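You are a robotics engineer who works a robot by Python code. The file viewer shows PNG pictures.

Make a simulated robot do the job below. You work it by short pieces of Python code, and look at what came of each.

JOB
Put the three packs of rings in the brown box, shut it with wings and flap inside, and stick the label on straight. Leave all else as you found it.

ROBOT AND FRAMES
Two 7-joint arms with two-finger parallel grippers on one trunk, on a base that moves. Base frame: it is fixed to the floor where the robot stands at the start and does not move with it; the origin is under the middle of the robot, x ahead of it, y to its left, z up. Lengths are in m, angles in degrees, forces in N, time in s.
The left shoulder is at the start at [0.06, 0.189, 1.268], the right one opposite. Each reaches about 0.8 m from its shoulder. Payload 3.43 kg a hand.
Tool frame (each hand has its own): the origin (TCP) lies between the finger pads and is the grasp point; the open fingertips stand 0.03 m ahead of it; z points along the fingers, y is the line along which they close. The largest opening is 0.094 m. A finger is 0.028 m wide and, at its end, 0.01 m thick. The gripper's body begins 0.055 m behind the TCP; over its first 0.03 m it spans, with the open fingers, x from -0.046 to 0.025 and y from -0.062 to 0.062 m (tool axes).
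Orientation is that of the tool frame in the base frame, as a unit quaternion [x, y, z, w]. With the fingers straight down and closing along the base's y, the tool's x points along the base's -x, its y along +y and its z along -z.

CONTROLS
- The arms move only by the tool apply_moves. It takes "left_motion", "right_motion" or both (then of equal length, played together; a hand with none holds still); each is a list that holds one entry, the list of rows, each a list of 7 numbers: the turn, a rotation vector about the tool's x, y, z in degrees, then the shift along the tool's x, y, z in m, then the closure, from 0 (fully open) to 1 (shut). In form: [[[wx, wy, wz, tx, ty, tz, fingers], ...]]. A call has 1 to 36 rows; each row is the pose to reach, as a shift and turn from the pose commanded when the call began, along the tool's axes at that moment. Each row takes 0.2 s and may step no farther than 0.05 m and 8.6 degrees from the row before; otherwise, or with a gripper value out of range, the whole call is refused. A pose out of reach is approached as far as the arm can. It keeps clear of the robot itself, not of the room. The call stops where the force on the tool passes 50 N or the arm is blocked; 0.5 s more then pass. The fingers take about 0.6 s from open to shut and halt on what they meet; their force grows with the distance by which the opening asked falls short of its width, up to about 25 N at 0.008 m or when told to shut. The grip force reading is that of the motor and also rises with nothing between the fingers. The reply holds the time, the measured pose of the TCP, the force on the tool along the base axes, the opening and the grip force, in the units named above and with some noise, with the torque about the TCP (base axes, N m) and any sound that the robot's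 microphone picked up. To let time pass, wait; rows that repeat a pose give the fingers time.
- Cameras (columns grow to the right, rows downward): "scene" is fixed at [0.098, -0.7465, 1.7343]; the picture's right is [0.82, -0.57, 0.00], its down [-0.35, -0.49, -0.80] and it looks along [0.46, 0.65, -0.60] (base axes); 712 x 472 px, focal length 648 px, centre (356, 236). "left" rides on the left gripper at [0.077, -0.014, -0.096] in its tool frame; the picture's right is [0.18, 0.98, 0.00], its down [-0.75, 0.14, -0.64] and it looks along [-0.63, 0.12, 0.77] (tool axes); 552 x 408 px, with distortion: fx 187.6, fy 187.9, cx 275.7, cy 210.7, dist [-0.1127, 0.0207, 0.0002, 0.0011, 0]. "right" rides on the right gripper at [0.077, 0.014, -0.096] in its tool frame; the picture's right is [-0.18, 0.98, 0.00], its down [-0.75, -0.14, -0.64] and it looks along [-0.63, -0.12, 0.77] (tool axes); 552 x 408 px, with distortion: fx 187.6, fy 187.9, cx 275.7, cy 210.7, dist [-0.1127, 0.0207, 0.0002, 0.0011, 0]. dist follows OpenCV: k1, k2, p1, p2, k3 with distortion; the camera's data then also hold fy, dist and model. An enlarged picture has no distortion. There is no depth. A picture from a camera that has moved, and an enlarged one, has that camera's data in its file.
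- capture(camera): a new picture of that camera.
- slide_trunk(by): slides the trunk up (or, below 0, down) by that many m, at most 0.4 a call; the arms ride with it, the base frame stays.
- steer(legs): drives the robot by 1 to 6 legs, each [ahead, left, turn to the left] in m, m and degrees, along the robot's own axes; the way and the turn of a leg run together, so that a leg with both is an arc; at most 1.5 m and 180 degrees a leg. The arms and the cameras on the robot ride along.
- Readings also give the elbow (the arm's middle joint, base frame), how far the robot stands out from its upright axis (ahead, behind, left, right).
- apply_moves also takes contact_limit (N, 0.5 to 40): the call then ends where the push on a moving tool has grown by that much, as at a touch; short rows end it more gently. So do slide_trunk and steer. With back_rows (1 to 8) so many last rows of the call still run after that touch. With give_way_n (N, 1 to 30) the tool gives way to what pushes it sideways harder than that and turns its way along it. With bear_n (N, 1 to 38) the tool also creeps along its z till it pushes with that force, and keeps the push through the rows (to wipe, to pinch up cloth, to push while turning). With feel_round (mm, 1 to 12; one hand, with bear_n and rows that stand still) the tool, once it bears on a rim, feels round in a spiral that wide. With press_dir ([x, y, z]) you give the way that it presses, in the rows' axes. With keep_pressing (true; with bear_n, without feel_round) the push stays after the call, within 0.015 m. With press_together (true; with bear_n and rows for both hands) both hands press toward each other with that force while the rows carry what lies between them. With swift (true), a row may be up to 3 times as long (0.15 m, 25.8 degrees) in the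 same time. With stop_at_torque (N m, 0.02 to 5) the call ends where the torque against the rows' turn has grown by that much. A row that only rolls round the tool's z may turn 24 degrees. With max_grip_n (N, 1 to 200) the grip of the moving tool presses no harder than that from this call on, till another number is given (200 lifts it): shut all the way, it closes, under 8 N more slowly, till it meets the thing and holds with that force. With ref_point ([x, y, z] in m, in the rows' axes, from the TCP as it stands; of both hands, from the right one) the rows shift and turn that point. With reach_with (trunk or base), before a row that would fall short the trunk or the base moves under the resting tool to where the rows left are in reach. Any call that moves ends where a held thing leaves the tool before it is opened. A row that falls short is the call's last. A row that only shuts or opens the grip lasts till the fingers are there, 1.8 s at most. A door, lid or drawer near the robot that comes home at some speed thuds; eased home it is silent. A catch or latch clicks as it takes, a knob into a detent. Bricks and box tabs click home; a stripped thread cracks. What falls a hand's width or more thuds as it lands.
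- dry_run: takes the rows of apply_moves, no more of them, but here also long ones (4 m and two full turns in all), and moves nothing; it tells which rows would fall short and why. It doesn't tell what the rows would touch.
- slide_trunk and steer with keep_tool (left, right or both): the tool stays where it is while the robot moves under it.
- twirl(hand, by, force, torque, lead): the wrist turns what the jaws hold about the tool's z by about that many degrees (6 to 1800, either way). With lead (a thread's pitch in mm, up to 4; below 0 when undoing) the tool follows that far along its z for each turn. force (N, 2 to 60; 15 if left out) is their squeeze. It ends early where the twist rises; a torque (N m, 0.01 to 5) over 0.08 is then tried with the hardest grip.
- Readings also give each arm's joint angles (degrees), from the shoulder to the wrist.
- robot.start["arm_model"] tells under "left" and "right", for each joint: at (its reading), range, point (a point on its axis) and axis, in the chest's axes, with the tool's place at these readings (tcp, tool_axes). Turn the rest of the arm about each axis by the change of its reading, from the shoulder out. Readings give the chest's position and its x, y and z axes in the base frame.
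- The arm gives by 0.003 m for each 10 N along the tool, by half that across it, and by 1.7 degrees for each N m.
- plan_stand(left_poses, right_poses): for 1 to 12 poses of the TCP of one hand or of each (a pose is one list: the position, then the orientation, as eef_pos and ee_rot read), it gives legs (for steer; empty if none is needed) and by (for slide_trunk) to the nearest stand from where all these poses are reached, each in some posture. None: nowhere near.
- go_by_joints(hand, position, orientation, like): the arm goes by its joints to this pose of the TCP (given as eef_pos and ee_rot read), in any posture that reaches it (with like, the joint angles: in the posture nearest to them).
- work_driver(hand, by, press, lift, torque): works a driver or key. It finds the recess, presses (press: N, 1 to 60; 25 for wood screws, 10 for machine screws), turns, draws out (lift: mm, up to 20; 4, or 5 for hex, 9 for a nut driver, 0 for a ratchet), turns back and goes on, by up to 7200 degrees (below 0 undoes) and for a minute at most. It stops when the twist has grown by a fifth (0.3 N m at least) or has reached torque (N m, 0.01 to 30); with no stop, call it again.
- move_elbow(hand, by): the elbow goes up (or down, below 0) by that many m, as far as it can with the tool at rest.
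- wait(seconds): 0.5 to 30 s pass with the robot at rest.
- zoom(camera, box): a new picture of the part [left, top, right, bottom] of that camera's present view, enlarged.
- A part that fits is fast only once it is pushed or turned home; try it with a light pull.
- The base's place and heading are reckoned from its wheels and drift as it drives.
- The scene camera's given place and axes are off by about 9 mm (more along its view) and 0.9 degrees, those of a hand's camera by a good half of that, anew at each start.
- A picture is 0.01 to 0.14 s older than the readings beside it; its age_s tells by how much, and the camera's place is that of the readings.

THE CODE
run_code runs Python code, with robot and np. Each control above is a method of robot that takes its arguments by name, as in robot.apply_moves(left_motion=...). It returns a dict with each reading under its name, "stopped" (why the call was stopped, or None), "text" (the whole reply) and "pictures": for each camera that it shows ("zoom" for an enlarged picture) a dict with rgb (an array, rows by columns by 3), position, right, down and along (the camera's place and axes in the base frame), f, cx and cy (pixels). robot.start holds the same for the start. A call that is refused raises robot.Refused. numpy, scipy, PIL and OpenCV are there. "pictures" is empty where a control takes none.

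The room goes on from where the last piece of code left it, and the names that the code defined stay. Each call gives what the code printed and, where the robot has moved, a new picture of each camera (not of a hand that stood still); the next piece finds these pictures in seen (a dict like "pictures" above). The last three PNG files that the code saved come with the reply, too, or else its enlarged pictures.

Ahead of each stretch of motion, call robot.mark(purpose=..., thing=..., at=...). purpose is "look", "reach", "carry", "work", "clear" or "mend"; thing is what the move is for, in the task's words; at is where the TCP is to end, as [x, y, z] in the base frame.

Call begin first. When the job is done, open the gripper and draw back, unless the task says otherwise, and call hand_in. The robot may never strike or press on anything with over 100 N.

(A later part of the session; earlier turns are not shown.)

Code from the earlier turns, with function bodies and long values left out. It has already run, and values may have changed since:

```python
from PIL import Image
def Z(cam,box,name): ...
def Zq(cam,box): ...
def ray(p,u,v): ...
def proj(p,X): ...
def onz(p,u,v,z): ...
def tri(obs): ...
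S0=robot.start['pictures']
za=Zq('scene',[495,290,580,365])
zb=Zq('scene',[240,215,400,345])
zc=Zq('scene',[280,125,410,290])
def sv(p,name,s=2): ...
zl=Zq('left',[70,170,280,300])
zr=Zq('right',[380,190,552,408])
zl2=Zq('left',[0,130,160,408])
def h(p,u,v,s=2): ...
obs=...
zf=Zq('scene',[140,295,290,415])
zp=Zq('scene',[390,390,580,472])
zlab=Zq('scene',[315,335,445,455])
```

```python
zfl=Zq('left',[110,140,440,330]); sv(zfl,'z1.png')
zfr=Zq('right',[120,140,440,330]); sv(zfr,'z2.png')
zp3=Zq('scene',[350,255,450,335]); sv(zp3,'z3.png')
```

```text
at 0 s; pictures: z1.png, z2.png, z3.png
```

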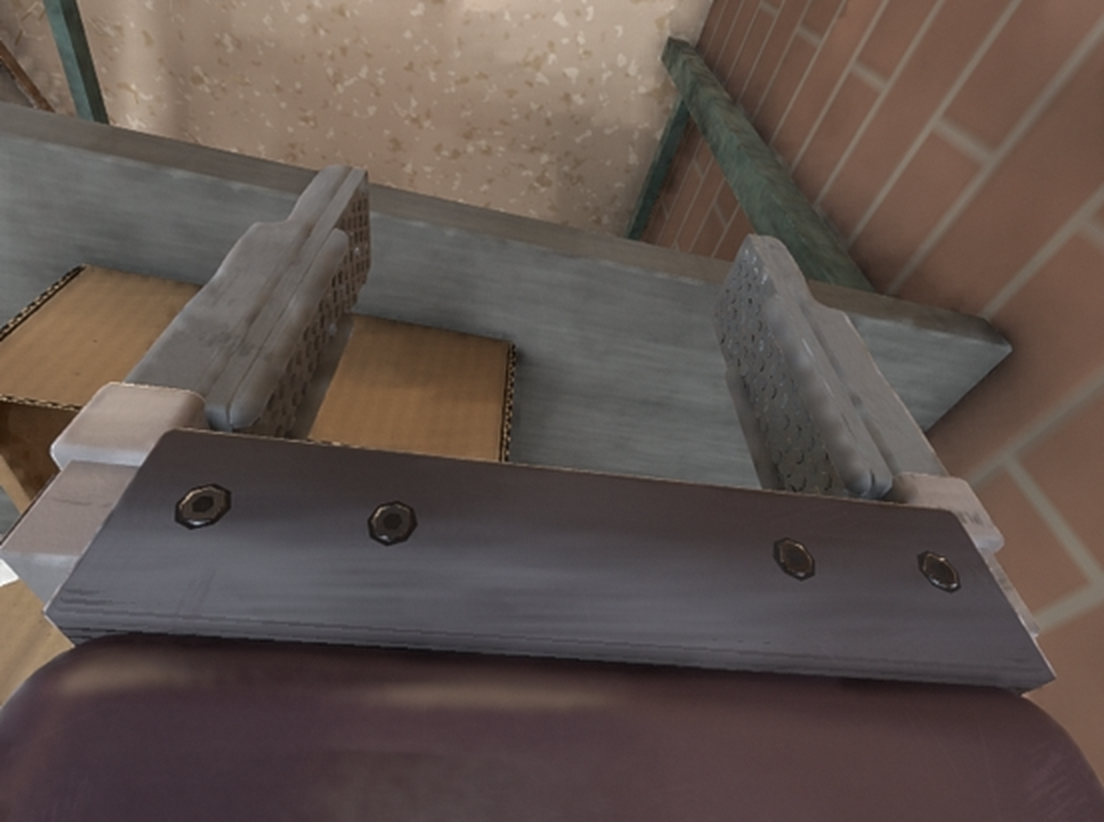

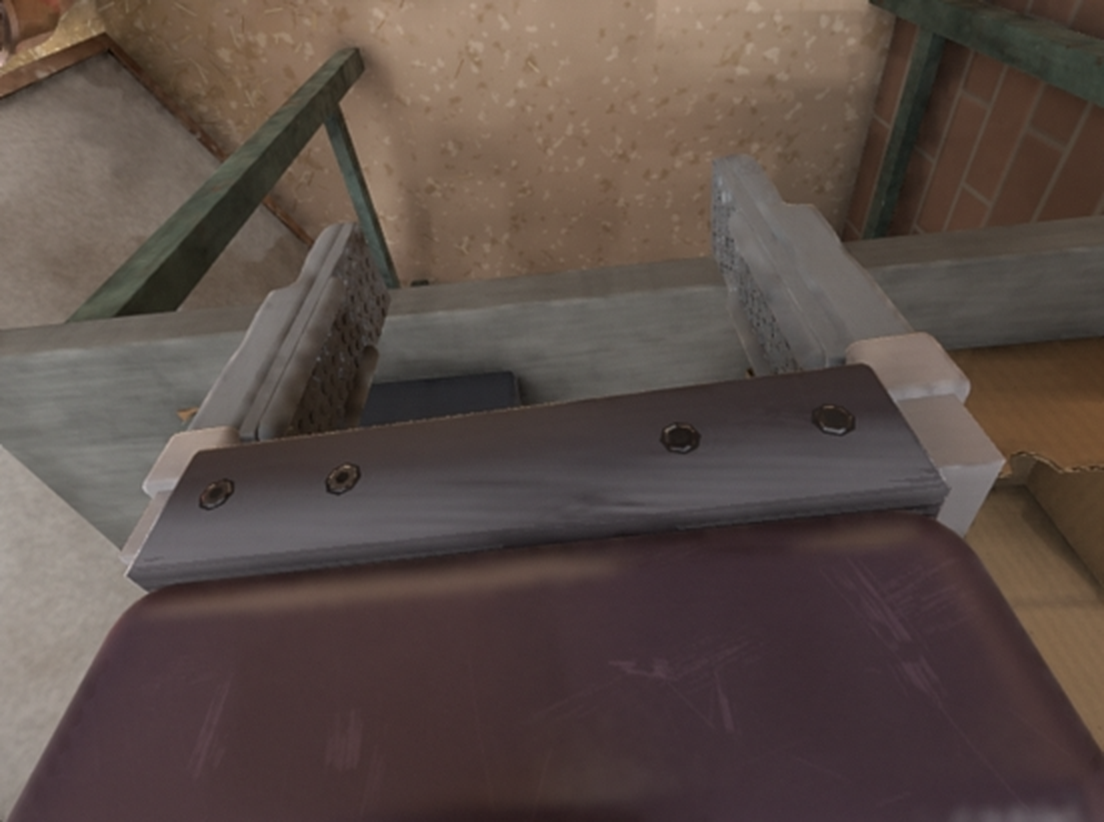

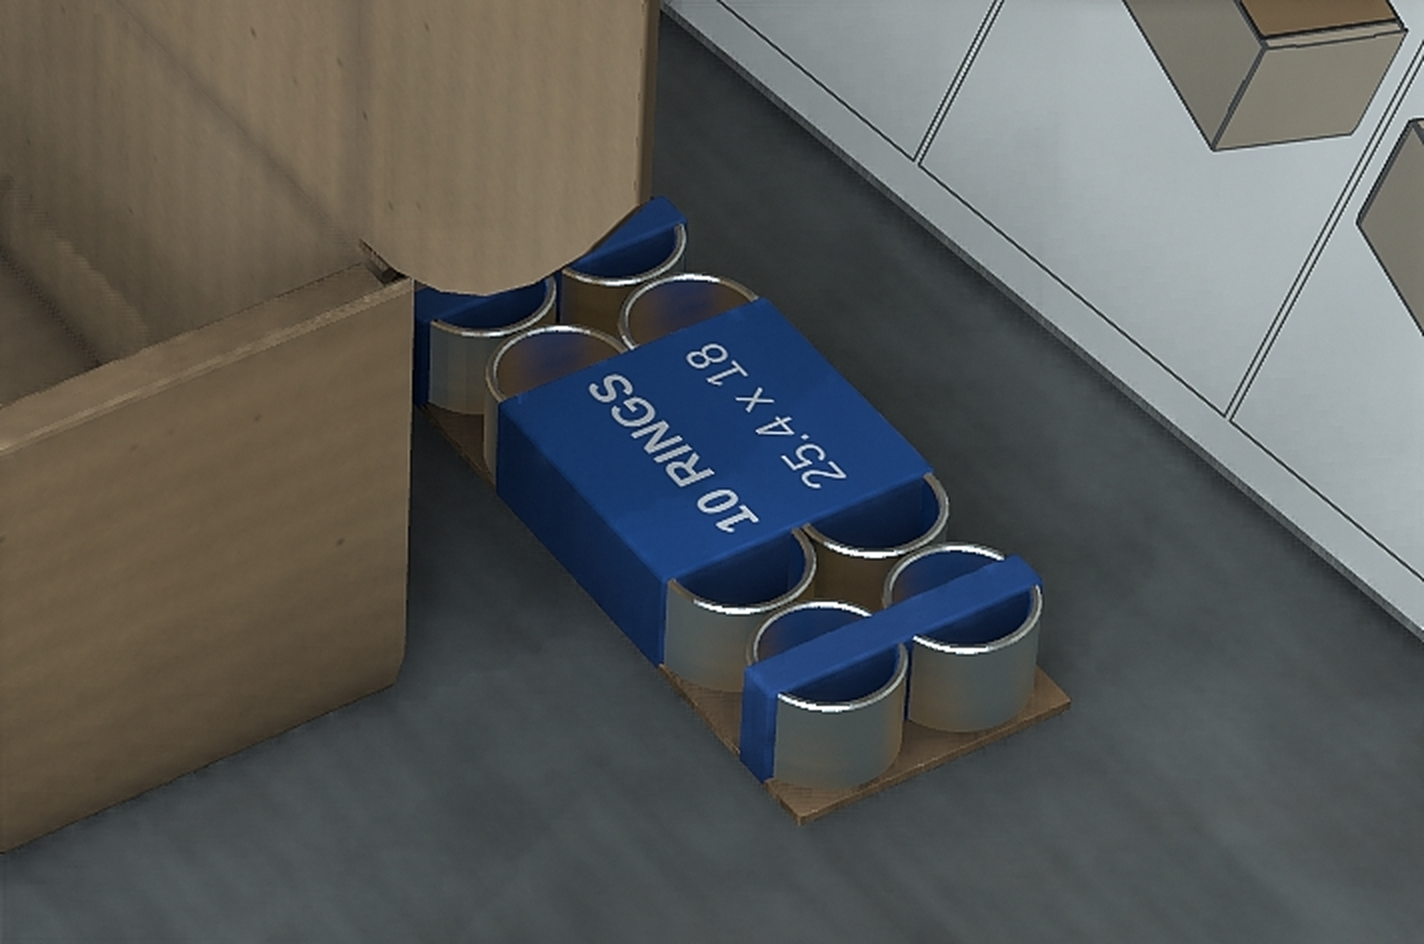

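```python
from scipy.spatial.transform import Rotation as Rot, Slerp
from PIL import ImageDraw
st=robot.start
def pose(r,hand): return np.array(r[hand+'_eef_pos'],float),Rot.from_quat(r[hand+'_ee_rot'])
def boxlines(lo,hi):
    L=[]
    for a in range(3):
        b,c=[i for i in range(3) if i!=a]
        for vb in (lo[b],hi[b]):
            for vc in (lo[c],hi[c]):
                p=np.zeros(3);q=np.zeros(3);p[a]=lo[a];q[a]=hi[a];p[b]=q[b]=vb;p[c]=q[c]=vc
                L.append(np.array([p,q]))
    return L
def overlay(p,lines,name,s=2,col=(255,0,0)):
    im=Image.fromarray(p['rgb']); im=im.resize((im.width*s,im.height*s),Image.LANCZOS); d=ImageDraw.Draw(im)
    for l in lines:
        l=np.array(l,float)
        pts=np.concatenate([np.linspace(l[i],l[i+1],8) for i in range(len(l)-1)])
        if ((pts-p['position'])@p['along']).min()<0.01: continue
        uv=(proj(p,pts)+0.5)*s-0.5
        d.line([tuple(x) for x in uv],fill=col,width=1)
    im.save(name)
def handlines(P,R,op=0.094):
    L=boxlines([-0.014,op/2,0],[0.014,op/2+0.01,0.03])+boxlines([-0.014,-op/2-0.01,0],[0.014,-op/2,0.03])+boxlines([-0.046,-0.062,-0.085],[0.025,0.062,-0.055])
    return [R.apply(l)+P for l in L]
overlay(zf,handlines(*pose(st,'right')),'z1.png')
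overlay(zfl,handlines(*pose(st,'left')),'z2.png')
overlay(zfr,handlines(*pose(st,'right')),'z3.png')
```

```text
at 0 s; pictures: z1.png, z2.png, z3.png
```

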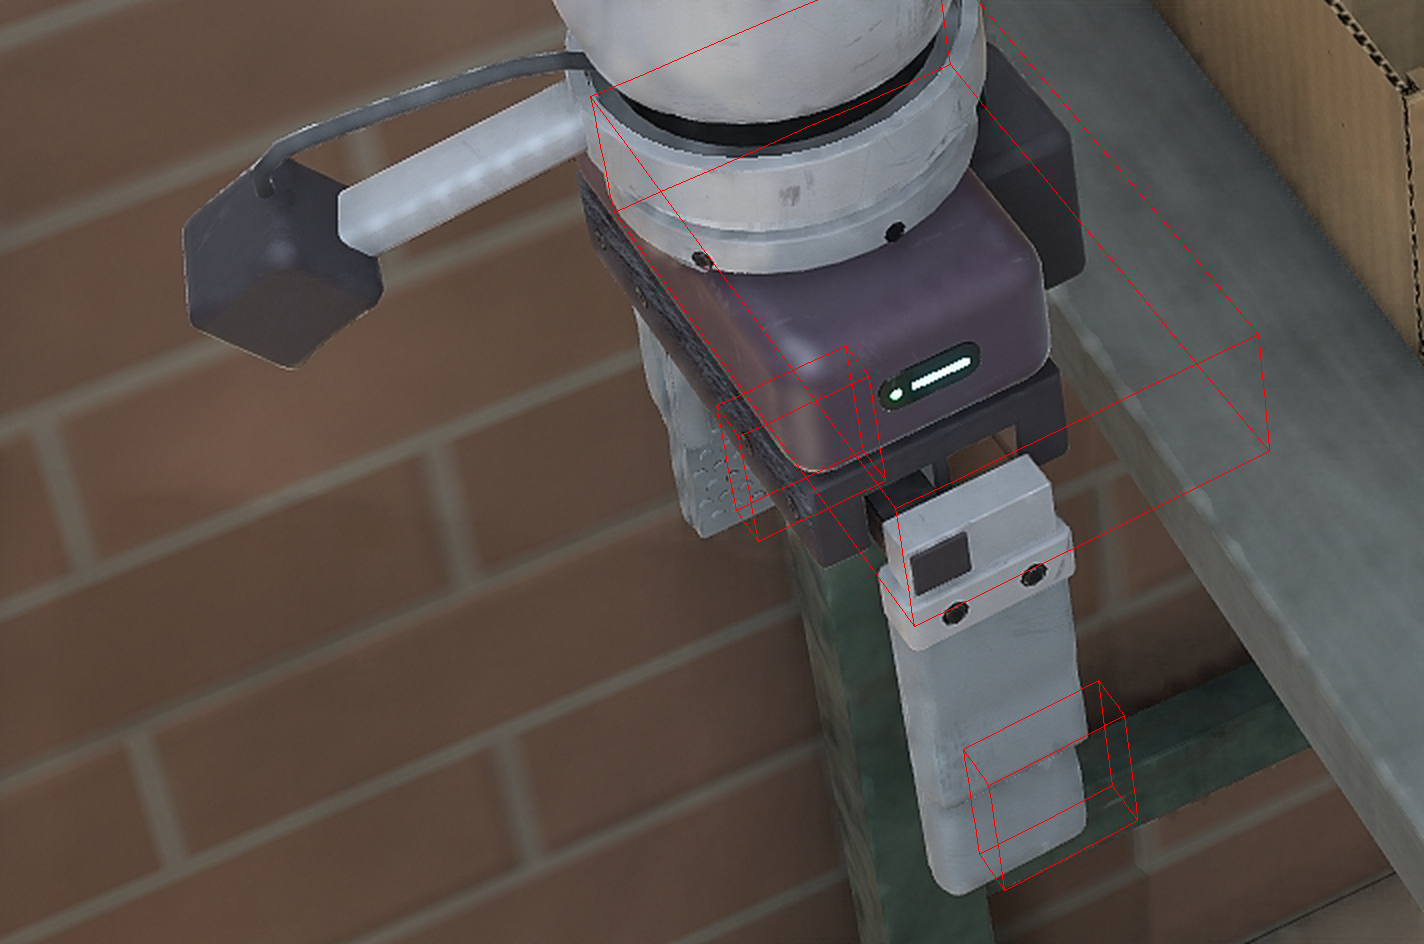

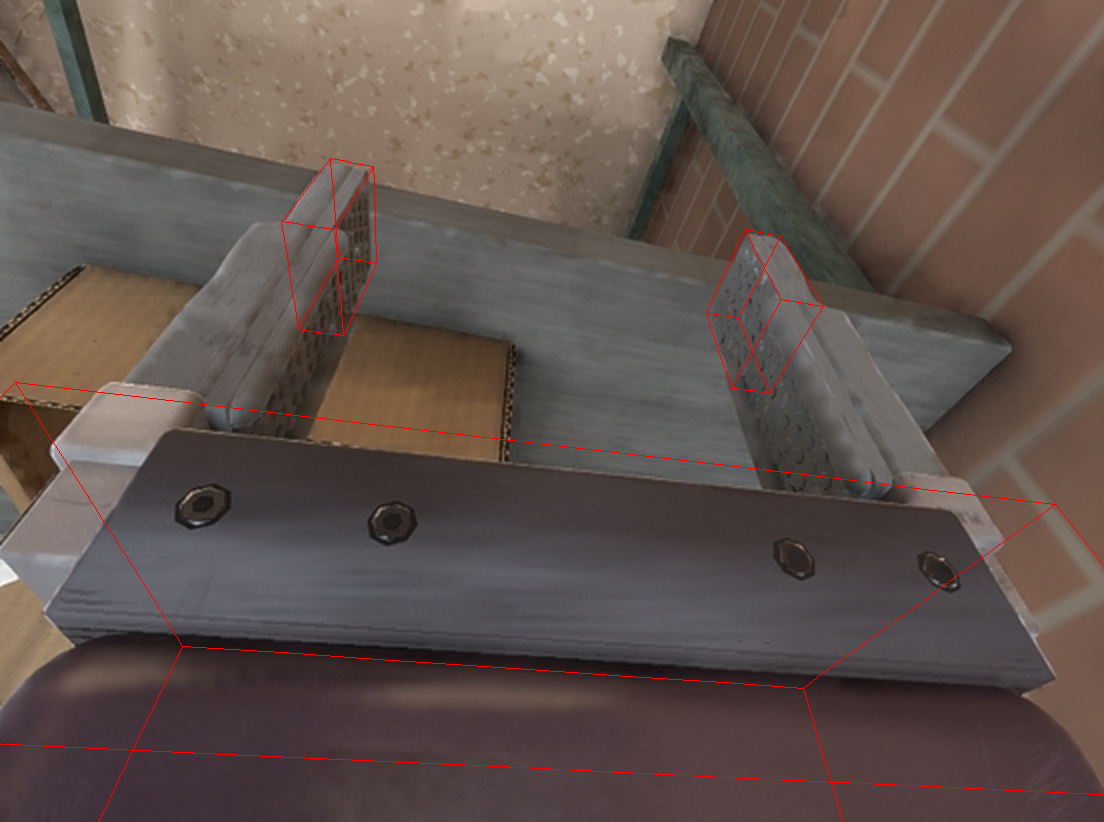

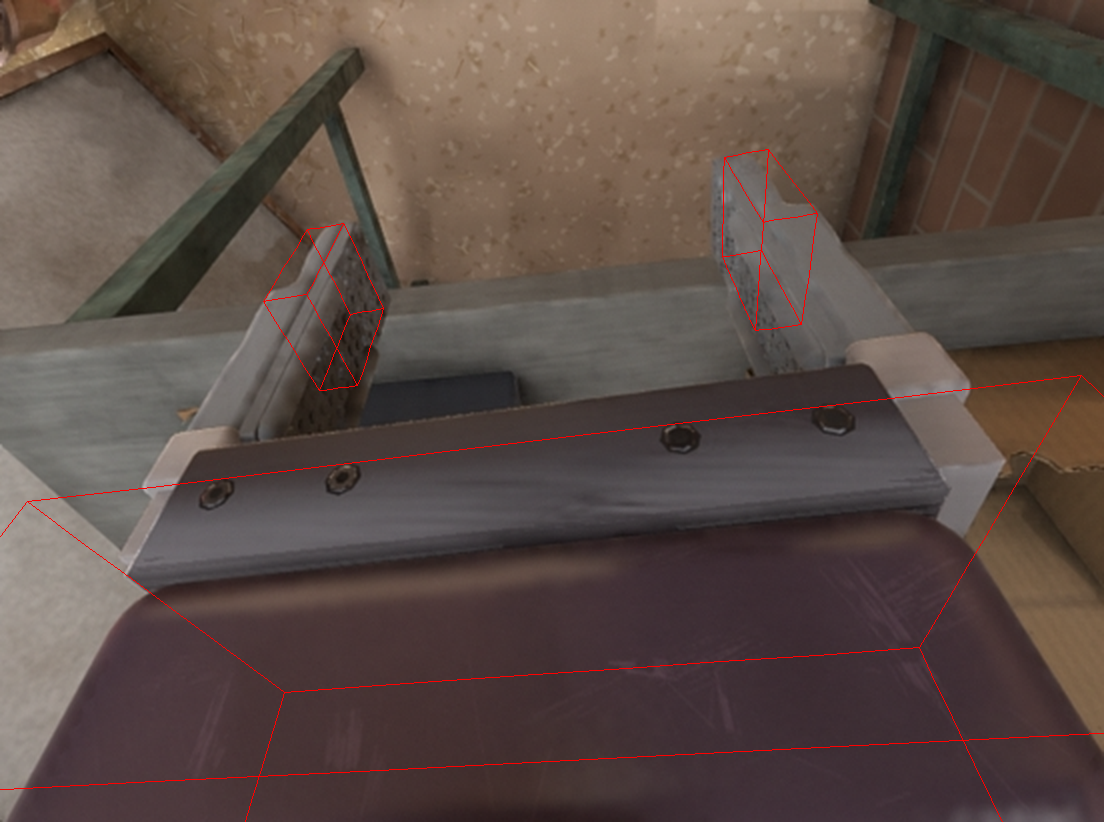

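```python
from scipy.optimize import least_squares
for p in (za,zb,zc,zf,zp,zlab,zp3,S0['scene']): p['cam']='scene'
for p in (zl,zl2,zfl,S0['left']): p['cam']='left'
for p in (zr,zfr,S0['right']): p['cam']='right'
PAR={}  # name:(init,sigma)
def par(**k):
    for n,v in k.items(): PAR[n]=v
for c,sp,sr in (('scene',0.007,0.6),('left',0.004,0.35),('right',0.004,0.35)):
    for i in range(3): PAR[f'{c}_t{i}']=(0,sp*(1.5 if i==2 else 1)); PAR[f'{c}_r{i}']=(0,sr)
def corr(p,V=None):
    V=V or VAL; c=p['cam']
    M=np.stack([p['right'],p['down'],p['along']],1)
    U,_,Vt=np.linalg.svd(M); M=U@Vt
    q=dict(p); q['position']=p['position']+M@np.array([V[f'{c}_t{i}'] for i in range(3)])
    M2=M@Rot.from_rotvec(np.radians([V[f'{c}_r{i}'] for i in range(3)])).as_matrix()
    q['right'],q['down'],q['along']=M2.T
    return q
OBS=[]
def ob(p,u,v,fn,sig=2,name='',s=2):
    OBS.append((p,(u+0.5)/s-0.5,(v+0.5)/s-0.5,fn,sig/s,name))
par(xs=(0.025,0.002),y1=(0.02,0.01),y2=(0.04,0.01),zs=(-0.065,0.01),xr=(0.0245,0.001),yr=(0.048,0.01),zr0=(-0.055,0.001),zr1=(-0.075,0.01),xt=(0.0132,0.0005),zt=(0.0292,0.0005),yo=(0.055,0.002))
def T(r,hand,f):
    P,R=pose(r,hand); M=R.as_matrix(); return lambda V: P+M@np.array(f(V))
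scr=[lambda V:(V['xs'],-V['y2'],V['zs']),lambda V:(V['xs'],-V['y1'],V['zs']),lambda V:(V['xs'],V['y1'],V['zs']),lambda V:(V['xs'],V['y2'],V['zs'])]
rail=[lambda V:(V['xr'],-V['yr'],V['zr0']),lambda V:(V['xr'],V['yr'],V['zr0']),lambda V:(V['xr'],-V['yr'],V['zr1']),lambda V:(V['xr'],V['yr'],V['zr1'])]
tips=[lambda V:(V['xt'],-0.047,V['zt']),lambda V:(V['xt'],0.047,V['zt'])]
for (u,v),f,sg in zip([(203,507),(392,523),(794,558),(939,571),(168,429),(955,511),(47,612),(1055,680),(368,168),(748,234)],scr+rail+tips,[1.5]*4+[4]*4+[3]*2): ob(zfl,u,v,T(st,'left',f),sg,'gl')
for (u,v),f,sg in zip([(216,494),(343,478),(680,437),(833,419),(197,451),(868,363),(127,574),(950,488),(357,222),(713,160)],scr+rail+tips,[1.5]*4+[4]*4+[3]*2): ob(zfr,u,v,T(st,'right',f),sg,'gr')
for (u,v),f in zip([(796,510),(746,442),(643,298),(603,240),(824,570),(812,490),(1069,448),(1060,370),(703,538),(952,895),(1086,828)],
    scr+[rail[0],rail[2],lambda V:(-V['xr'],-V['yr'],V['zr0']),lambda V:(-V['xr'],-V['yr'],V['zr1']),tips[1],lambda V:(V['xt'],-V['yo'],V['zt']),lambda V:(-V['xt'],-V['yo'],V['zt'])]): ob(zf,u,v,T(st,'right',f),4,'gs')
# box: frame at the middle of the floor outline
par(tz=(0.86,0.05),bx=(0.58,0.1),by=(0.09,0.1),ba=(-5,20),D=(0.148,0.05),W=(0.215,0.05),H=(0.085,0.05))
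def rz(a): a=np.radians(a); return np.array([[np.cos(a),-np.sin(a),0],[np.sin(a),np.cos(a),0],[0,0,1]])
def B(f): return lambda V: np.array([V['bx'],V['by'],V['tz']])+rz(V['ba'])@np.array(f(V))
def bc(i,j,k): return B(lambda V:(i*V['D']/2,j*V['W']/2,k*V['H']))
ob(zb,608,920,bc(-1,-1,0),4,'FRB');ob(zl,355,186,bc(-1,-1,0),3,'FRB')
ob(zb,591,671,bc(-1,-1,1),3,'FRT');ob(zl,126,376,bc(-1,-1,1),2,'FRT')
ob(zb,241,428,bc(-1,1,0),5,'FLB');ob(zl,1020,305,bc(-1,1,0),3,'FLB');ob(zr,661,88,bc(-1,1,0),3,'FLB')
ob(zb,211,195,bc(-1,1,1),3,'FLT');ob(zr,822,214,bc(-1,1,1),2,'FLT')
ob(zb,1108,462,bc(1,-1,1),3,'BRT');ob(zb,1101,708,bc(1,-1,0),4,'BRB')
def free(name,X0,sig=0.1):
    for i in range(3): PAR[f'{name}{i}']=(X0[i],sig)
    return lambda V:np.array([V[f'{name}{i}'] for i in range(3)])
FP={}
for k in ('BLT','LW','LW2','RW','RW2','LTL','LTR'):
    FP[k]=free(k+'_',tri(obs[k])[0])
    for p,u,v in obs[k]: ob(p,u,v,FP[k],1.5 if k in('LW','RW','LTL') else 3,k,s=1)
# packs: the blue sleeve's top corners
par(sl=(0.054,0.01),sw=(0.052,0.001),sh=(0.0205,0.002),pl=(0.128,0.002))
par(Ax=(0.55,0.2),Ay=(-0.35,0.2),Aa=(0,30),Bx=(0.66,0.2),By=(-0.4,0.2),Ba=(90,30),Cx=(0.7,0.2),Cy=(-0.03,0.2),Ca=(90,30))
def PK(n,f): return lambda V: np.array([V[n+'x'],V[n+'y'],V['tz']])+rz(V[n+'a'])@np.array(f(V))
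def sc(n,i,j,k=1): return PK(n,lambda V:(i*V['sl']/2,j*V['sw']/2,k*V['sh']))
def cc(n,i,j): return PK(n,lambda V:(i*V['pl']/2,j*(V['sw']/2-0.0003),0.0015))
for u,v,f in [(401,665,sc('A',1,1)),(570,848,sc('A',1,-1)),(211,781,sc('A',-1,1)),(710,803,cc('A',1,-1)),(42,937,cc('A',-1,1)),
              (857,638,sc('B',1,1)),(1038,526,sc('B',1,-1)),(1217,693,sc('B',-1,-1)),(1031,817,sc('B',-1,1)),(1019,872,sc('B',-1,1,0)),(844,697,sc('B',1,1,0)),(710,562,cc('B',1,1)),(1351,891,cc('B',-1,-1))]: ob(zp,u,v,f,3,'pk')
for u,v,f in [(499,403,sc('C',1,1)),(762,296,sc('C',1,-1)),(935,470,sc('C',-1,-1)),(667,583,sc('C',-1,1)),(661,668,sc('C',-1,1,0)),(800,818,cc('C',-1,1)),(1070,701,cc('C',-1,-1))]: ob(zp3,u,v,f,3,'pkC')
# label
par(Lx=(0.5,0.2),Ly=(-0.25,0.2),Lz=(0.93,0.05),La=(0,20),Ll=(0.1,0.03),Lw=(0.07,0.03))
def lc(i,j): return lambda V: np.array([V['Lx'],V['Ly'],V['Lz']])+rz(V['La'])@np.array([i*V['Ll']/2,j*V['Lw']/2,0])
for u,v,f in [(271,392,lc(-1,1)),(758,160,lc(1,1)),(975,411,lc(1,-1)),(473,669,lc(-1,-1))]: ob(zlab,u,v,f,1.5,'lab')
VAL={n:v[0] for n,v in PAR.items()}
def solve(show=None,thr=2.5):
    global VAL,SD
    names=list(PAR); x0=np.array([PAR[n][0] for n in names]); sg=np.array([PAR[n][1] for n in names])
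    def res(x):
        V=dict(zip(names,x0+x*sg)); cache={}; r=[]
        for p,u,v,fn,s,nm in OBS:
            if id(p) not in cache: cache[id(p)]=corr(p,V)
            r.append((proj(cache[id(p)],fn(V))[0]-[u,v])/s)
        return np.concatenate([np.ravel(r),x])
    xi=np.array([(VAL.get(n,PAR[n][0])-PAR[n][0])/PAR[n][1] for n in names])
    o=least_squares(res,xi,loss='soft_l1',f_scale=2)
    VAL=dict(zip(names,x0+o.x*sg)); SD=dict(zip(names,np.sqrt(np.diag(np.linalg.inv(o.jac.T@o.jac)))*sg))
    r=o.fun[:2*len(OBS)].reshape(-1,2); print('rms',np.sqrt((r**2).mean()))
    for (p,u,v,fn,s,nm),e in zip(OBS,r):
        if np.abs(e).max()>thr: print(' out',nm,p['cam'],round(u*2),round(v*2),e)
    print('; '.join(f'{n}={VAL[n]:.4f}±{SD[n]:.4f}' for n in (show or names)))
solve()
```

```text
rms 0.4125256258970297
scene_t0=0.0022±0.0029; scene_r0=-0.0677±0.1504; scene_t1=0.0036±0.0029; scene_r1=0.1815±0.1740; scene_t2=0.0245±0.0055; scene_r2=-0.0573±0.1686; left_t0=-0.0003±0.0003; left_r0=-0.3008±0.2366; left_t1=-0.0017±0.0006; left_r1=0.1462±0.2151; left_t2=0.0018±0.0008; left_r2=0.3492±0.1266; right_t0=-0.0012±0.0003; right_r0=0.2213±0.2127; right_t1=0.0041±0.0006; right_r1=0.3129±0.1595; right_t2=-0.0105±0.0009; right_r2=0.1410±0.1198; xs=0.0243±0.0004; y1=0.0212±0.0003; y2=0.0387±0.0004; zs=-0.0639±0.0007; xr=0.0237±0.0003; yr=0.0462±0.0005; zr0=-0.0553±0.0007; zr1=-0.0738±0.0007; xt=0.0136±0.0003; zt=0.0293±0.0005; yo=0.0565±0.0010; tz=0.8603±0.0014; bx=0.5858±0.0015; by=0.0889±0.0010; ba=-3.5630±0.2396; D=0.1456±0.0011; W=0.2181±0.0012; H=0.0841±0.0008; BLT_0=0.6621±0.0047; BLT_1=0.1858±0.0058; BLT_2=0.9461±0.0047; LW_0=0.6661±0.0031; LW_1=0.2541±0.0031; LW_2=1.0500±0.0018; LW2_0=0.6657±0.0048; LW2_1=0.2534±0.0058; LW2_2=1.0054±0.0034; RW_0=0.6459±0.0019; RW_1=-0.0856±0.0016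; RW_2=1.0514±0.0016; RW2_0=0.6464±0.0025; RW2_1=-0.0863±0.0022; RW2_2=1.0066±0.0021; LTL_0=0.6617±0.0028; LTL_1=0.1801±0.0024; LTL_2=1.0839±0.0017; LTR_0=0.6505±0.0024; LTR_1=-0.0109±0.0021; LTR_2=1.0846±0.0019; sl=0.0494±0.0004; sw=0.0518±0.0004; sh=0.0194±0.0004; pl=0.1297±0.0009; Ax=0.5430±0.0014; Ay=-0.3420±0.0021; Aa=-0.9986±0.4088; Bx=0.6736±0.0021; By=-0.3911±0.0025; Ba=88.6336±0.3785; Cx=0.7146±0.0021; Cy=-0.0248±0.0015; Ca=85.3438±0.3626; Lx=0.5005±0.0238; Ly=-0.2146±0.0316; Lz=0.9385±0.0474; La=-3.3013±0.2334; Ll=0.1138±0.0070; Lw=0.0757±0.0046
at 0 s; pictures: none, as the robot has not moved
```

```python
def Bw(x,V=None):
    V=V or VAL; return np.array([V['bx'],V['by'],V['tz']])+np.array(x,float)@rz(V['ba']).T
def Bl(X,V=None):
    V=V or VAL; return (np.array(X,float)-np.array([V['bx'],V['by'],V['tz']]))@rz(V['ba'])
def onplane(p,u,v,P0,n,s=2):
    o,d=ray(corr(p),(u+0.5)/s-0.5,(v+0.5)/s-0.5); n=np.array(n,float); return o+d*((np.array(P0)-o)@n)/(d@n)
def onh(p,u,v,z,s=2): return onplane(p,u,v,[0,0,z],[0,0,1],s)
for k in FP: print(k,Bl(FP[k](VAL)))
nx=rz(VAL['ba'])[:,0]; P0=Bw([0.0705,0,0])
print('flap/lid')
for uv in [(552,212),(546,70),(552,45),(568,41),(800,228),(838,280),(853,335),(853,492),(860,500),(860,530),(546,235),(560,240),(558,550),(853,858),(856,520)]: print(uv,Bl(onplane(zc,*uv,P0,nx)))
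print('wing')
for uv in [(1253,262),(1248,415),(1225,445),(1190,466),(1150,472),(1110,463),(1082,441),(1075,432),(700,55),(900,255)]: print(uv,Bl(onplane(zb,*uv,P0,nx)))
print('rim')
for uv in [(229,204),(692,50),(588,644),(1078,449),(597,665),(415,447),(375,392)]: print(uv,Bl(onh(zb,*uv,VAL['tz']+VAL['H'])))
print('floor')
for uv in [(694,272),(563,333),(415,390),(915,514)]: print(uv,Bl(onh(zb,*uv,VAL['tz']+0.003)))
print('dispenser bottom',[onh(zlab,*uv,VAL['tz']) for uv in [(680,908),(1124,668),(495,660)]])
a=onh(zlab,680,908,VAL['tz']);b=onh(zlab,1124,668,VAL['tz']);n=np.cross(b-a,[0,0,1])
print('disp top',onplane(zlab,682,682,a,n),onplane(zlab,1150,432,a,n))
print('sheet',onh(zp,1128,222,VAL['tz']),onh(S0['scene'],392,250,VAL['tz'],1),onh(S0['scene'],611,329,VAL['tz'],1))
a=onh(zp,1128,222,VAL['tz']);b=onh(S0['scene'],611,329,VAL['tz'],1);n=np.cross(b-a,[0,0,1])
print('sheet top',onplane(S0['scene'],633,221,a,n,1))
print('table',[onh(S0['scene'],*uv,VAL['tz'],1) for uv in [(398,151),(230,201),(262,335),(349,470),(711,410)]])
```

```text
BLT [0.0701 0.1015 0.0858]
LW [0.0698 0.1699 0.1898]
LW2 [0.0695 0.1691 0.1451]
RW [ 0.0708 -0.1704  0.1911]
RW2 [ 0.0714 -0.1711  0.1464]
LTL [0.0701 0.0957 0.2237]
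LTR [ 0.0708 -0.0956  0.2243]
flap/lid
(552, 212) [0.0705 0.0933 0.227 ]
(546, 70) [0.0705 0.0936 0.2797]
(552, 45) [0.0705 0.0888 0.2909]
(568, 41) [0.0705 0.0778 0.2973]
(800, 228) [ 0.0705 -0.0613  0.2998]
(838, 280) [ 0.0705 -0.0822  0.2931]
(853, 335) [ 0.0705 -0.0906  0.279 ]
(853, 492) [ 0.0705 -0.0921  0.2247]
(860, 500) [ 0.0705 -0.096   0.2241]
(860, 530) [ 0.0705 -0.0964  0.2134]
(546, 235) [0.0705 0.0982 0.2156]
(560, 240) [0.0705 0.0883 0.2188]
(558, 550) [0.0705 0.0987 0.0858]
(853, 858) [ 0.0705 -0.0961  0.0846]
(856, 520) [ 0.0705 -0.0941  0.2156]
wing
(1253, 262) [ 0.0705 -0.1697  0.1902]
(1248, 415) [ 0.0705 -0.1706  0.1453]
(1225, 445) [ 0.0705 -0.162   0.1298]
(1190, 466) [ 0.0705 -0.148   0.1128]
(1150, 472) [ 0.0705 -0.1312  0.0984]
(1110, 463) [ 0.0705 -0.1135  0.0882]
(1082, 441) [ 0.0705 -0.1006  0.086 ]
(1075, 432) [ 0.0705 -0.0974  0.0866]
(700, 55) [0.0705 0.0976 0.0827]
(900, 255) [ 0.0705 -0.0116  0.0853]
rim
(229, 204) [-0.0709  0.102   0.0841]
(692, 50) [0.0689 0.0993 0.0841]
(588, 644) [-0.069  -0.1     0.0841]
(1078, 449) [ 0.0692 -0.1008  0.0841]
(597, 665) [-0.0706 -0.1075  0.0841]
(415, 447) [-0.0724 -0.0136  0.0841]
(375, 392) [-0.0716  0.011   0.0841]
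floor
(694, 272) [0.0681 0.1022 0.003 ]
(563, 333) [0.0226 0.0972 0.003 ]
(415, 390) [-0.0246  0.0964  0.003 ]
(915, 514) [ 0.0685 -0.0219  0.003 ]
dispenser bottom [array([ 0.4758, -0.2695,  0.8603]), array([ 0.5828, -0.276 ,  0.8603]), array([ 0.4796, -0.2014,  0.8603])]
disp top [ 0.4745 -0.2694  0.9313] [ 0.5823 -0.276   0.9336]
sheet [ 0.7932 -0.3123  0.8603] [0.7965 0.1061 0.8603] [ 0.9841 -0.3107  0.8603]
sheet top [ 0.9378 -0.311   1.1249]
table [array([1.0675, 0.4315, 0.8603]), array([0.5973, 0.4715, 0.8603]), array([0.4501, 0.044 , 0.8603]), array([ 0.4232, -0.2736,  0.8603]), array([ 0.965 , -0.52  ,  0.8603])]
at 0 s; pictures: none, as the robot has not moved
```

```python
R0=Rot.from_quat([0,1,0,0])
def Rz(a): return Rot.from_euler('z',a,degrees=True)
def Ry(a): return Rot.from_euler('y',a,degrees=True)
def Rx(a): return Rot.from_euler('x',a,degrees=True)
def pl(P,R): return [float(x) for x in list(P)+list(R.as_quat())]
tz=VAL['tz']
poses=[pl([0.543,-0.342,tz+0.033],R0),pl([0.6736,-0.391,tz+0.033],Rz(88.6)*R0),pl([0.7146,-0.025,tz+0.033],Rz(85.3)*R0),pl(Bw([0.01,0,0.036]),Rz(86.4)*R0),pl(Bw([0.0,0,0.15]),Rz(86.4)*R0)]
print(robot.plan_stand(right_poses=poses))
for uv in [(258,57),(335,44),(252,62),(338,47)]:
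    print([onh(S0['right'],*uv,z,1) for z in (0,0.15,0.3)])
print('legs',onh(S0['right'],217,126,0,1),onh(S0['right'],381,107,0,1))
print('table corner',onh(S0['right'],95,222,tz,1),onh(S0['left'],421,217,tz,1))
AM=st['arm_model']
def fk(hand,q,r):
    m=AM[hand]; M=np.eye(3); t=np.zeros(3); pts=[]
    for i in range(7):
        p=np.array(m['point'][i]); a=np.array(m['axis'][i]); a=a/np.linalg.norm(a)
        pts.append(M@p+t)
        Ri=Rot.from_rotvec(a*np.radians(q[i]-m['at'][i])).as_matrix()
        t=t+M@(p-Ri@p); M=M@Ri
    pts.append(M@np.array(m['tcp'])+t)
    C=np.array(r['chest axes']).T; c=np.array(r['chest position'])
    return np.array(pts)@C.T+c, Rot.from_matrix(C@M@np.array(m['tool_axes']).T)
def ik(hand,P,R,r,q0=None):
    q0=np.array(r[hand+'_joint angles'] if q0 is None else q0,float); rg=np.array(AM[hand]['range'])
    def f(q):
        pts,Rr=fk(hand,q,r); return np.concatenate([(pts[-1]-P)*1000,(Rr*R.inv()).as_rotvec()*300,(q-q0)*0.01])
    o=least_squares(f,np.clip(q0,rg[:,0]+1.1,rg[:,1]-1.1),bounds=(rg[:,0]+1,rg[:,1]-1))
    return o.x,np.linalg.norm(o.fun[:6])
for dx in (0.14,0.18,0.22):
  for dz in (0,-0.1):
    r=dict(st); r['chest position']=np.array(st['chest position'])+[dx,0,dz]
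    print(dx,dz)
    for p in poses:
        q,e=ik('right',np.array(p[:3]),Rot.from_quat(p[3:]),r); print('  ',q.round(0),round(e,1))
```

```text
{'stopped': None, 'text': 'legs: [[0.225, 0.0, 0.0]]\nby: -0.1', 'legs': [[0.225, 0.0, 0.0]], 'by': -0.1, 'pictures': {}}
[array([ 0.2038, -0.1666,  0.    ]), array([ 0.2106, -0.1569,  0.15  ]), array([ 0.2173, -0.1471,  0.3   ])]
[array([0.2134, 0.1985, 0.    ]), array([0.2188, 0.1586, 0.15  ]), array([0.2243, 0.1186, 0.3   ])]
[array([ 0.2183, -0.1997,  0.    ]), array([ 0.2231, -0.1854,  0.15  ]), array([ 0.2279, -0.1712,  0.3   ])]
[array([0.2273, 0.2123, 0.    ]), array([0.2309, 0.1705, 0.15  ]), array([0.2344, 0.1287, 0.3   ])]
legs [ 0.4763 -0.4711  0.    ] [0.5334 0.4481 0.    ]
table corner [ 0.4127 -0.486   0.8603] [0.4741 0.4814 0.8603]
0.14 0
   [ 24.  53.  27.  89.  -0.  11. -24.] 0.0
   [  23.   77.    7.   56.   -0.   39. -112.] 0.0
   [-18.  84.   2.  47.   0.  47. -68.] 0.0
   [-35.  69.  13.  66.  -0.  32. -51.] 0.0
   [-36.  50.  14.  78.   0.  38. -51.] 0.0
0.14 -0.1
   [ 24.  37.  25.  99.  -0.  20. -24.] 0.0
   [  23.   61.    9.   65.   -0.   45. -112.] 0.0
   [-18.  68.   5.  57.   0.  51. -68.] 0.0
   [-35.  54.  13.  75.   0.  38. -51.] 0.0
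   [-36.  40.  11.  80.   0.  50. -51.] 0.0
0.18 0
   [ 27.  49.  31.  95.  -0.   5. -27.] 0.0
   [  25.   69.   13.   67.   -0.   31. -114.] 0.0
   [-19.  74.  10.  61.  -0.  36. -66.] 0.0
   [-38.  63.  17.  74.  -0.  25. -48.] 0.0
   [-39.  45.  17.  85.  -0.  33. -48.] 0.0
0.18 -0.1
   [ 27.  32.  28. 106.  -0.  14. -27.] 0.0
   [  25.   53.   14.   76.   -0.   37. -114.] 0.0
   [-19.  58.  11.  69.  -0.  42. -66.] 0.0
   [-38.  48.  17.  83.  -0.  33. -48.] 0.0
   [-39.  34.  14.  88.   0.  45. -48.] 0.0
0.22 0
   [ 30.  43.  40.  97. -23.  -0.  -7.] 0.0
   [  27.   62.   18.   76.   -0.   23. -116.] 0.0
   [-21.  66.  15.  71.  -0.  28. -65.] 0.0
   [-41.  58.  21.  81.  -0.  19. -45.] 0.0
   [-42.  40.  20.  92.  -0.  28. -44.] 0.0
0.22 -0.1
   [ 30.  28.  31. 112.  -0.   9. -30.] 0.0
   [  27.   47.   18.   85.   -0.   31. -116.] 0.0
   [-21.  51.  15.  79.  -0.  35. -65.] 0.0
   [-41.  43.  20.  90.  -0.  27. -45.] 0.0
   [-42.  28.  16.  95.   0.  41. -44.] 0.0
at 0 s; pictures: scene
```

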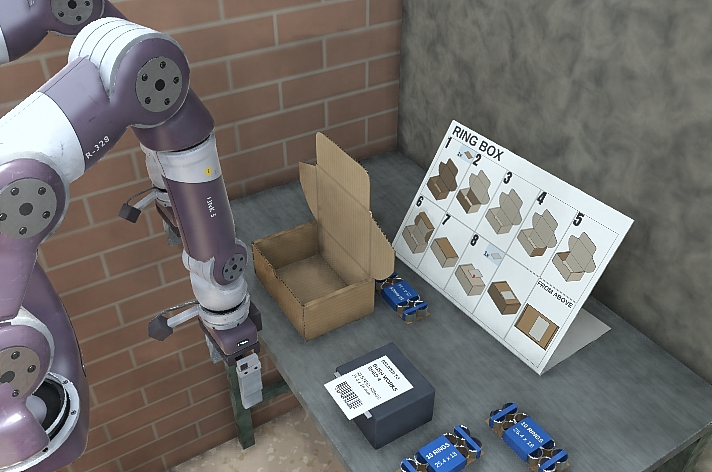

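```python
LAST=dict(st)
def upd(r,quiet=False):
    LAST.update({k:v for k,v in r.items() if k!='pictures'})
    for c,p in r.get('pictures',{}).items(): p['cam']=c
    if not quiet: print(r['text'])
    return r
def Zc(cam,box,name=None):
    p=Zq(cam,box); p['cam']=cam
    if name: sv(p,name)
    return p
CL={'left':0.0,'right':0.0}
def clo(op): return float(np.clip(1-op/0.094,0,1))
def dense(wps,blend=0.04,n=40):
    # wps: list of (P,R,c); rounded corners
    P=np.array([w[0] for w in wps],float); Rs=Rot.concatenate([w[1] for w in wps]); C=np.array([w[2] for w in wps],float); m=len(wps)
    s=np.linspace(0,m-1,(m-1)*n+1); lin=lambda s:np.stack([np.interp(s,np.arange(m),P[:,k]) for k in range(3)],-1)
    X=lin(s); L=np.linalg.norm(np.diff(P,axis=0),axis=1)+1e-9
    bl=np.broadcast_to(blend,(max(m-2,0),))
    for i in range(1,m-1):
        a=min(0.5,bl[i-1]/L[i-1]); b=min(0.5,bl[i-1]/L[i])
        if a<=0: continue
        k=(s>i-a)&(s<i+b); t=np.interp(s[k],[i-a,i,i+b],[0,0.5,1])[:,None]
        X[k]=(1-t)**2*lin(i-a)+2*t*(1-t)*P[i]+t**2*lin(i+b)
    return X,Slerp(np.arange(m),Rs)(s),np.interp(s,np.arange(m),C)
def cost(d,v,w):
    X,R,C=d
    c=np.maximum(np.linalg.norm(np.diff(X,axis=0),axis=1)/v,np.degrees((R[:-1].inv()*R[1:]).magnitude())/w)
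    c=np.maximum(c,np.abs(np.diff(C))/0.34)+1e-9
    return np.concatenate([[0],np.cumsum(c)])
def ease(N,ramp=2):
    w=np.minimum(1,np.minimum(np.arange(1,N+1),np.arange(N,0,-1))/(ramp+1)); return w
def nrows(c):
    N=1
    while ease(N).sum()<c: N+=1
    return N
def sample(d,cs,N):
    X,R,C=d; w=ease(N); t=np.cumsum(w)/w.sum()*cs[-1]; i=np.clip(np.interp(t,cs,np.arange(len(cs))),0,len(cs)-1)
    Rr=Slerp(np.arange(len(cs)),R)(i)
    return [(np.array([np.interp(j,np.arange(len(cs)),X[:,k]) for k in range(3)]),Rr[n],float(np.interp(j,np.arange(len(cs)),C))) for n,j in enumerate(i)]
CMD={'left':None,'right':None}
def cur(hand):
    return pose(LAST,hand) if CMD[hand] is None else CMD[hand]
def torows(hand,seq):
    P,R=cur(hand)
    return [[float(x) for x in list(np.degrees((R.inv()*r).as_rotvec()))+list(R.inv().apply(p-P))+[np.clip(c,0,1)]] for p,r,c in seq]
def plan(left=None,right=None,v=0.04,w=7.5,blend=0.04):
    D={}
    for hand,wps in (('left',left),('right',right)):
        if wps is None: continue
        full=[cur(hand)+(CL[hand],)]
        for p,r,c in wps: full.append((full[-1][0] if p is None else np.array(p,float),full[-1][1] if r is None else r,full[-1][2] if c is None else c))
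        d=dense(full,blend); D[hand]=(d,cost(d,v,w))
    N=max(nrows(c[-1]) for d,c in D.values())
    return {hd:sample(d,c,N) for hd,(d,c) in D.items()}
def brief(r,hands):
    print('t',r['time_s'],'stopped:',r['stopped'])
    for hd in hands: print(' ',hd,'pos',r[hd+'_eef_pos'],'F',r[hd+'_wrist_force'],'T',r[hd+'_wrist_torque'],'op',r[hd+'_opening'],'gf',r[hd+'_grip_force'],'q',r[hd+'_joint angles'])
    known=('time_s','left_','right_','trunk travel','robot x','stands out','chest')
    for l in r['text'].split('\n'):
        if not l.startswith(known) or 'mean' in l: print('  >',l)
def run(seqs,keep=False,**kw):
    N=len(next(iter(seqs.values()))); assert N<=36,N
    r=upd(robot.apply_moves(**{hd+'_motion':[torows(hd,s)] for hd,s in seqs.items()},**kw),True)
    for hd,s in seqs.items():
        CL[hd]=s[-1][2]; P,R=pose(r,hd)
        e=P-s[-1][0]; ea=np.degrees((R*s[-1][1].inv()).magnitude())
        CMD[hd]=(s[-1][0],s[-1][1]) if keep and not r['stopped'] else None
        print(hd,'rows',N,'err',e.round(4),round(ea,2))
    brief(r,seqs.keys()); return r
def dry(seqs):
    print(robot.dry_run(**{hd+'_motion':[torows(hd,s)] for hd,s in seqs.items()})['text'])
def grip(hand,c,**kw):
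    r=upd(robot.apply_moves(**{hand+'_motion':[[[0,0,0,0,0,0,c]]]},**kw),True); CL[hand]=c; brief(r,[hand]); return r
robot.mark(purpose='reach',thing='first pack of rings',at=[0.543,-0.342,0.894])
r1=upd(robot.steer(legs=[[0.19,0,0]]))
```

```text
time_s: 2.0
left_eef_pos: [0.5771, 0.2018, 0.9942]
left_ee_rot: [0.001, 1.0, 0.0, -0.001]
left_wrist_force: [-0.1, 0.5, 0.2]
left_wrist_torque: [-0.01, 0.03, 0.0]
left_opening: 0.094
left_grip_force: 0.1
left_joint angles: [2.2, 28.7, 31.2, 106.2, 0.1, 13.9, -2.3]
left_elbow: [0.4753, 0.1972, 1.4569]
right_eef_pos: [0.5179, -0.1098, 0.9952]
right_ee_rot: [0.001, 1.0, 0.0, -0.003]
right_wrist_force: [0.1, -0.3, -0.2]
right_wrist_torque: [-0.03, 0.0, 0.0]
right_opening: 0.094
right_grip_force: 0.1
right_joint angles: [-16.3, 25.1, 32.7, 116.1, 0.0, 6.1, 16.3]
right_elbow: [0.455, -0.1283, 1.4678]
trunk travel left (down, up): [-0.84, 0.15]
robot x, y, heading: [0.1832, 0.0011, 0.2]
stands out: [0.439, 0.23, 0.264, 0.27]
chest position: [0.1879, -0.0006, 1.2665]
chest axes: [[1.0, -0.0008, -0.0032], [0.0008, 1.0, -0.0003], [0.0032, 0.0003, 1.0]]
at 2 s; pictures: scene, right, left
```

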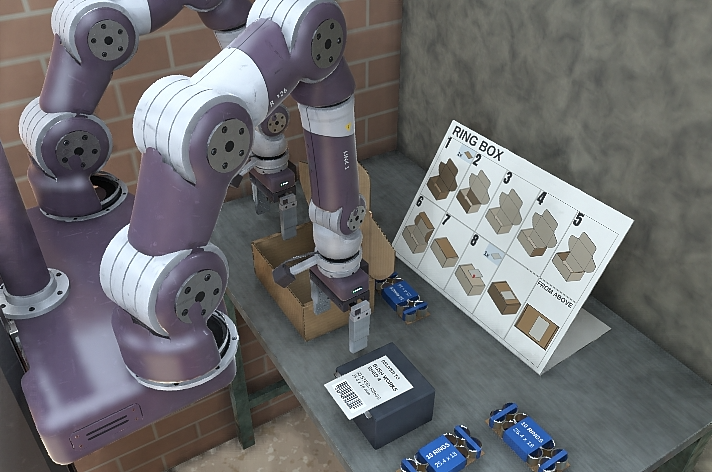

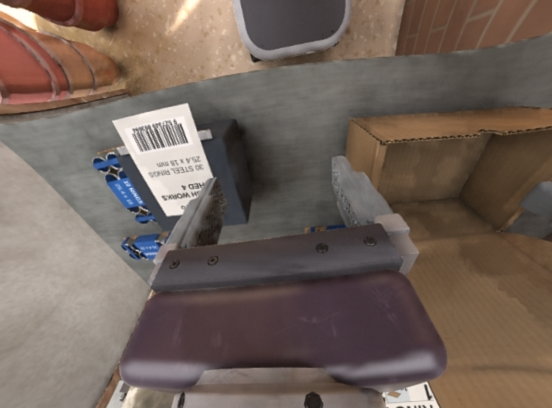

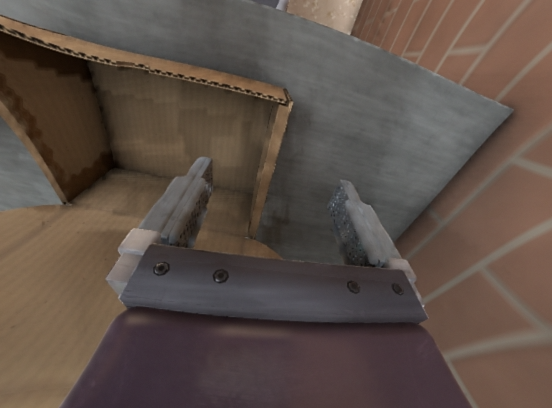

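```python
a1=Zc('right',[85,95,255,265],'z1.png')
a2=Zc('left',[10,10,320,260],'z2.png')
a3=Zc('scene',[240,160,400,360],'z3.png')
```

```text
at 2 s; pictures: z1.png, z2.png, z3.png
```

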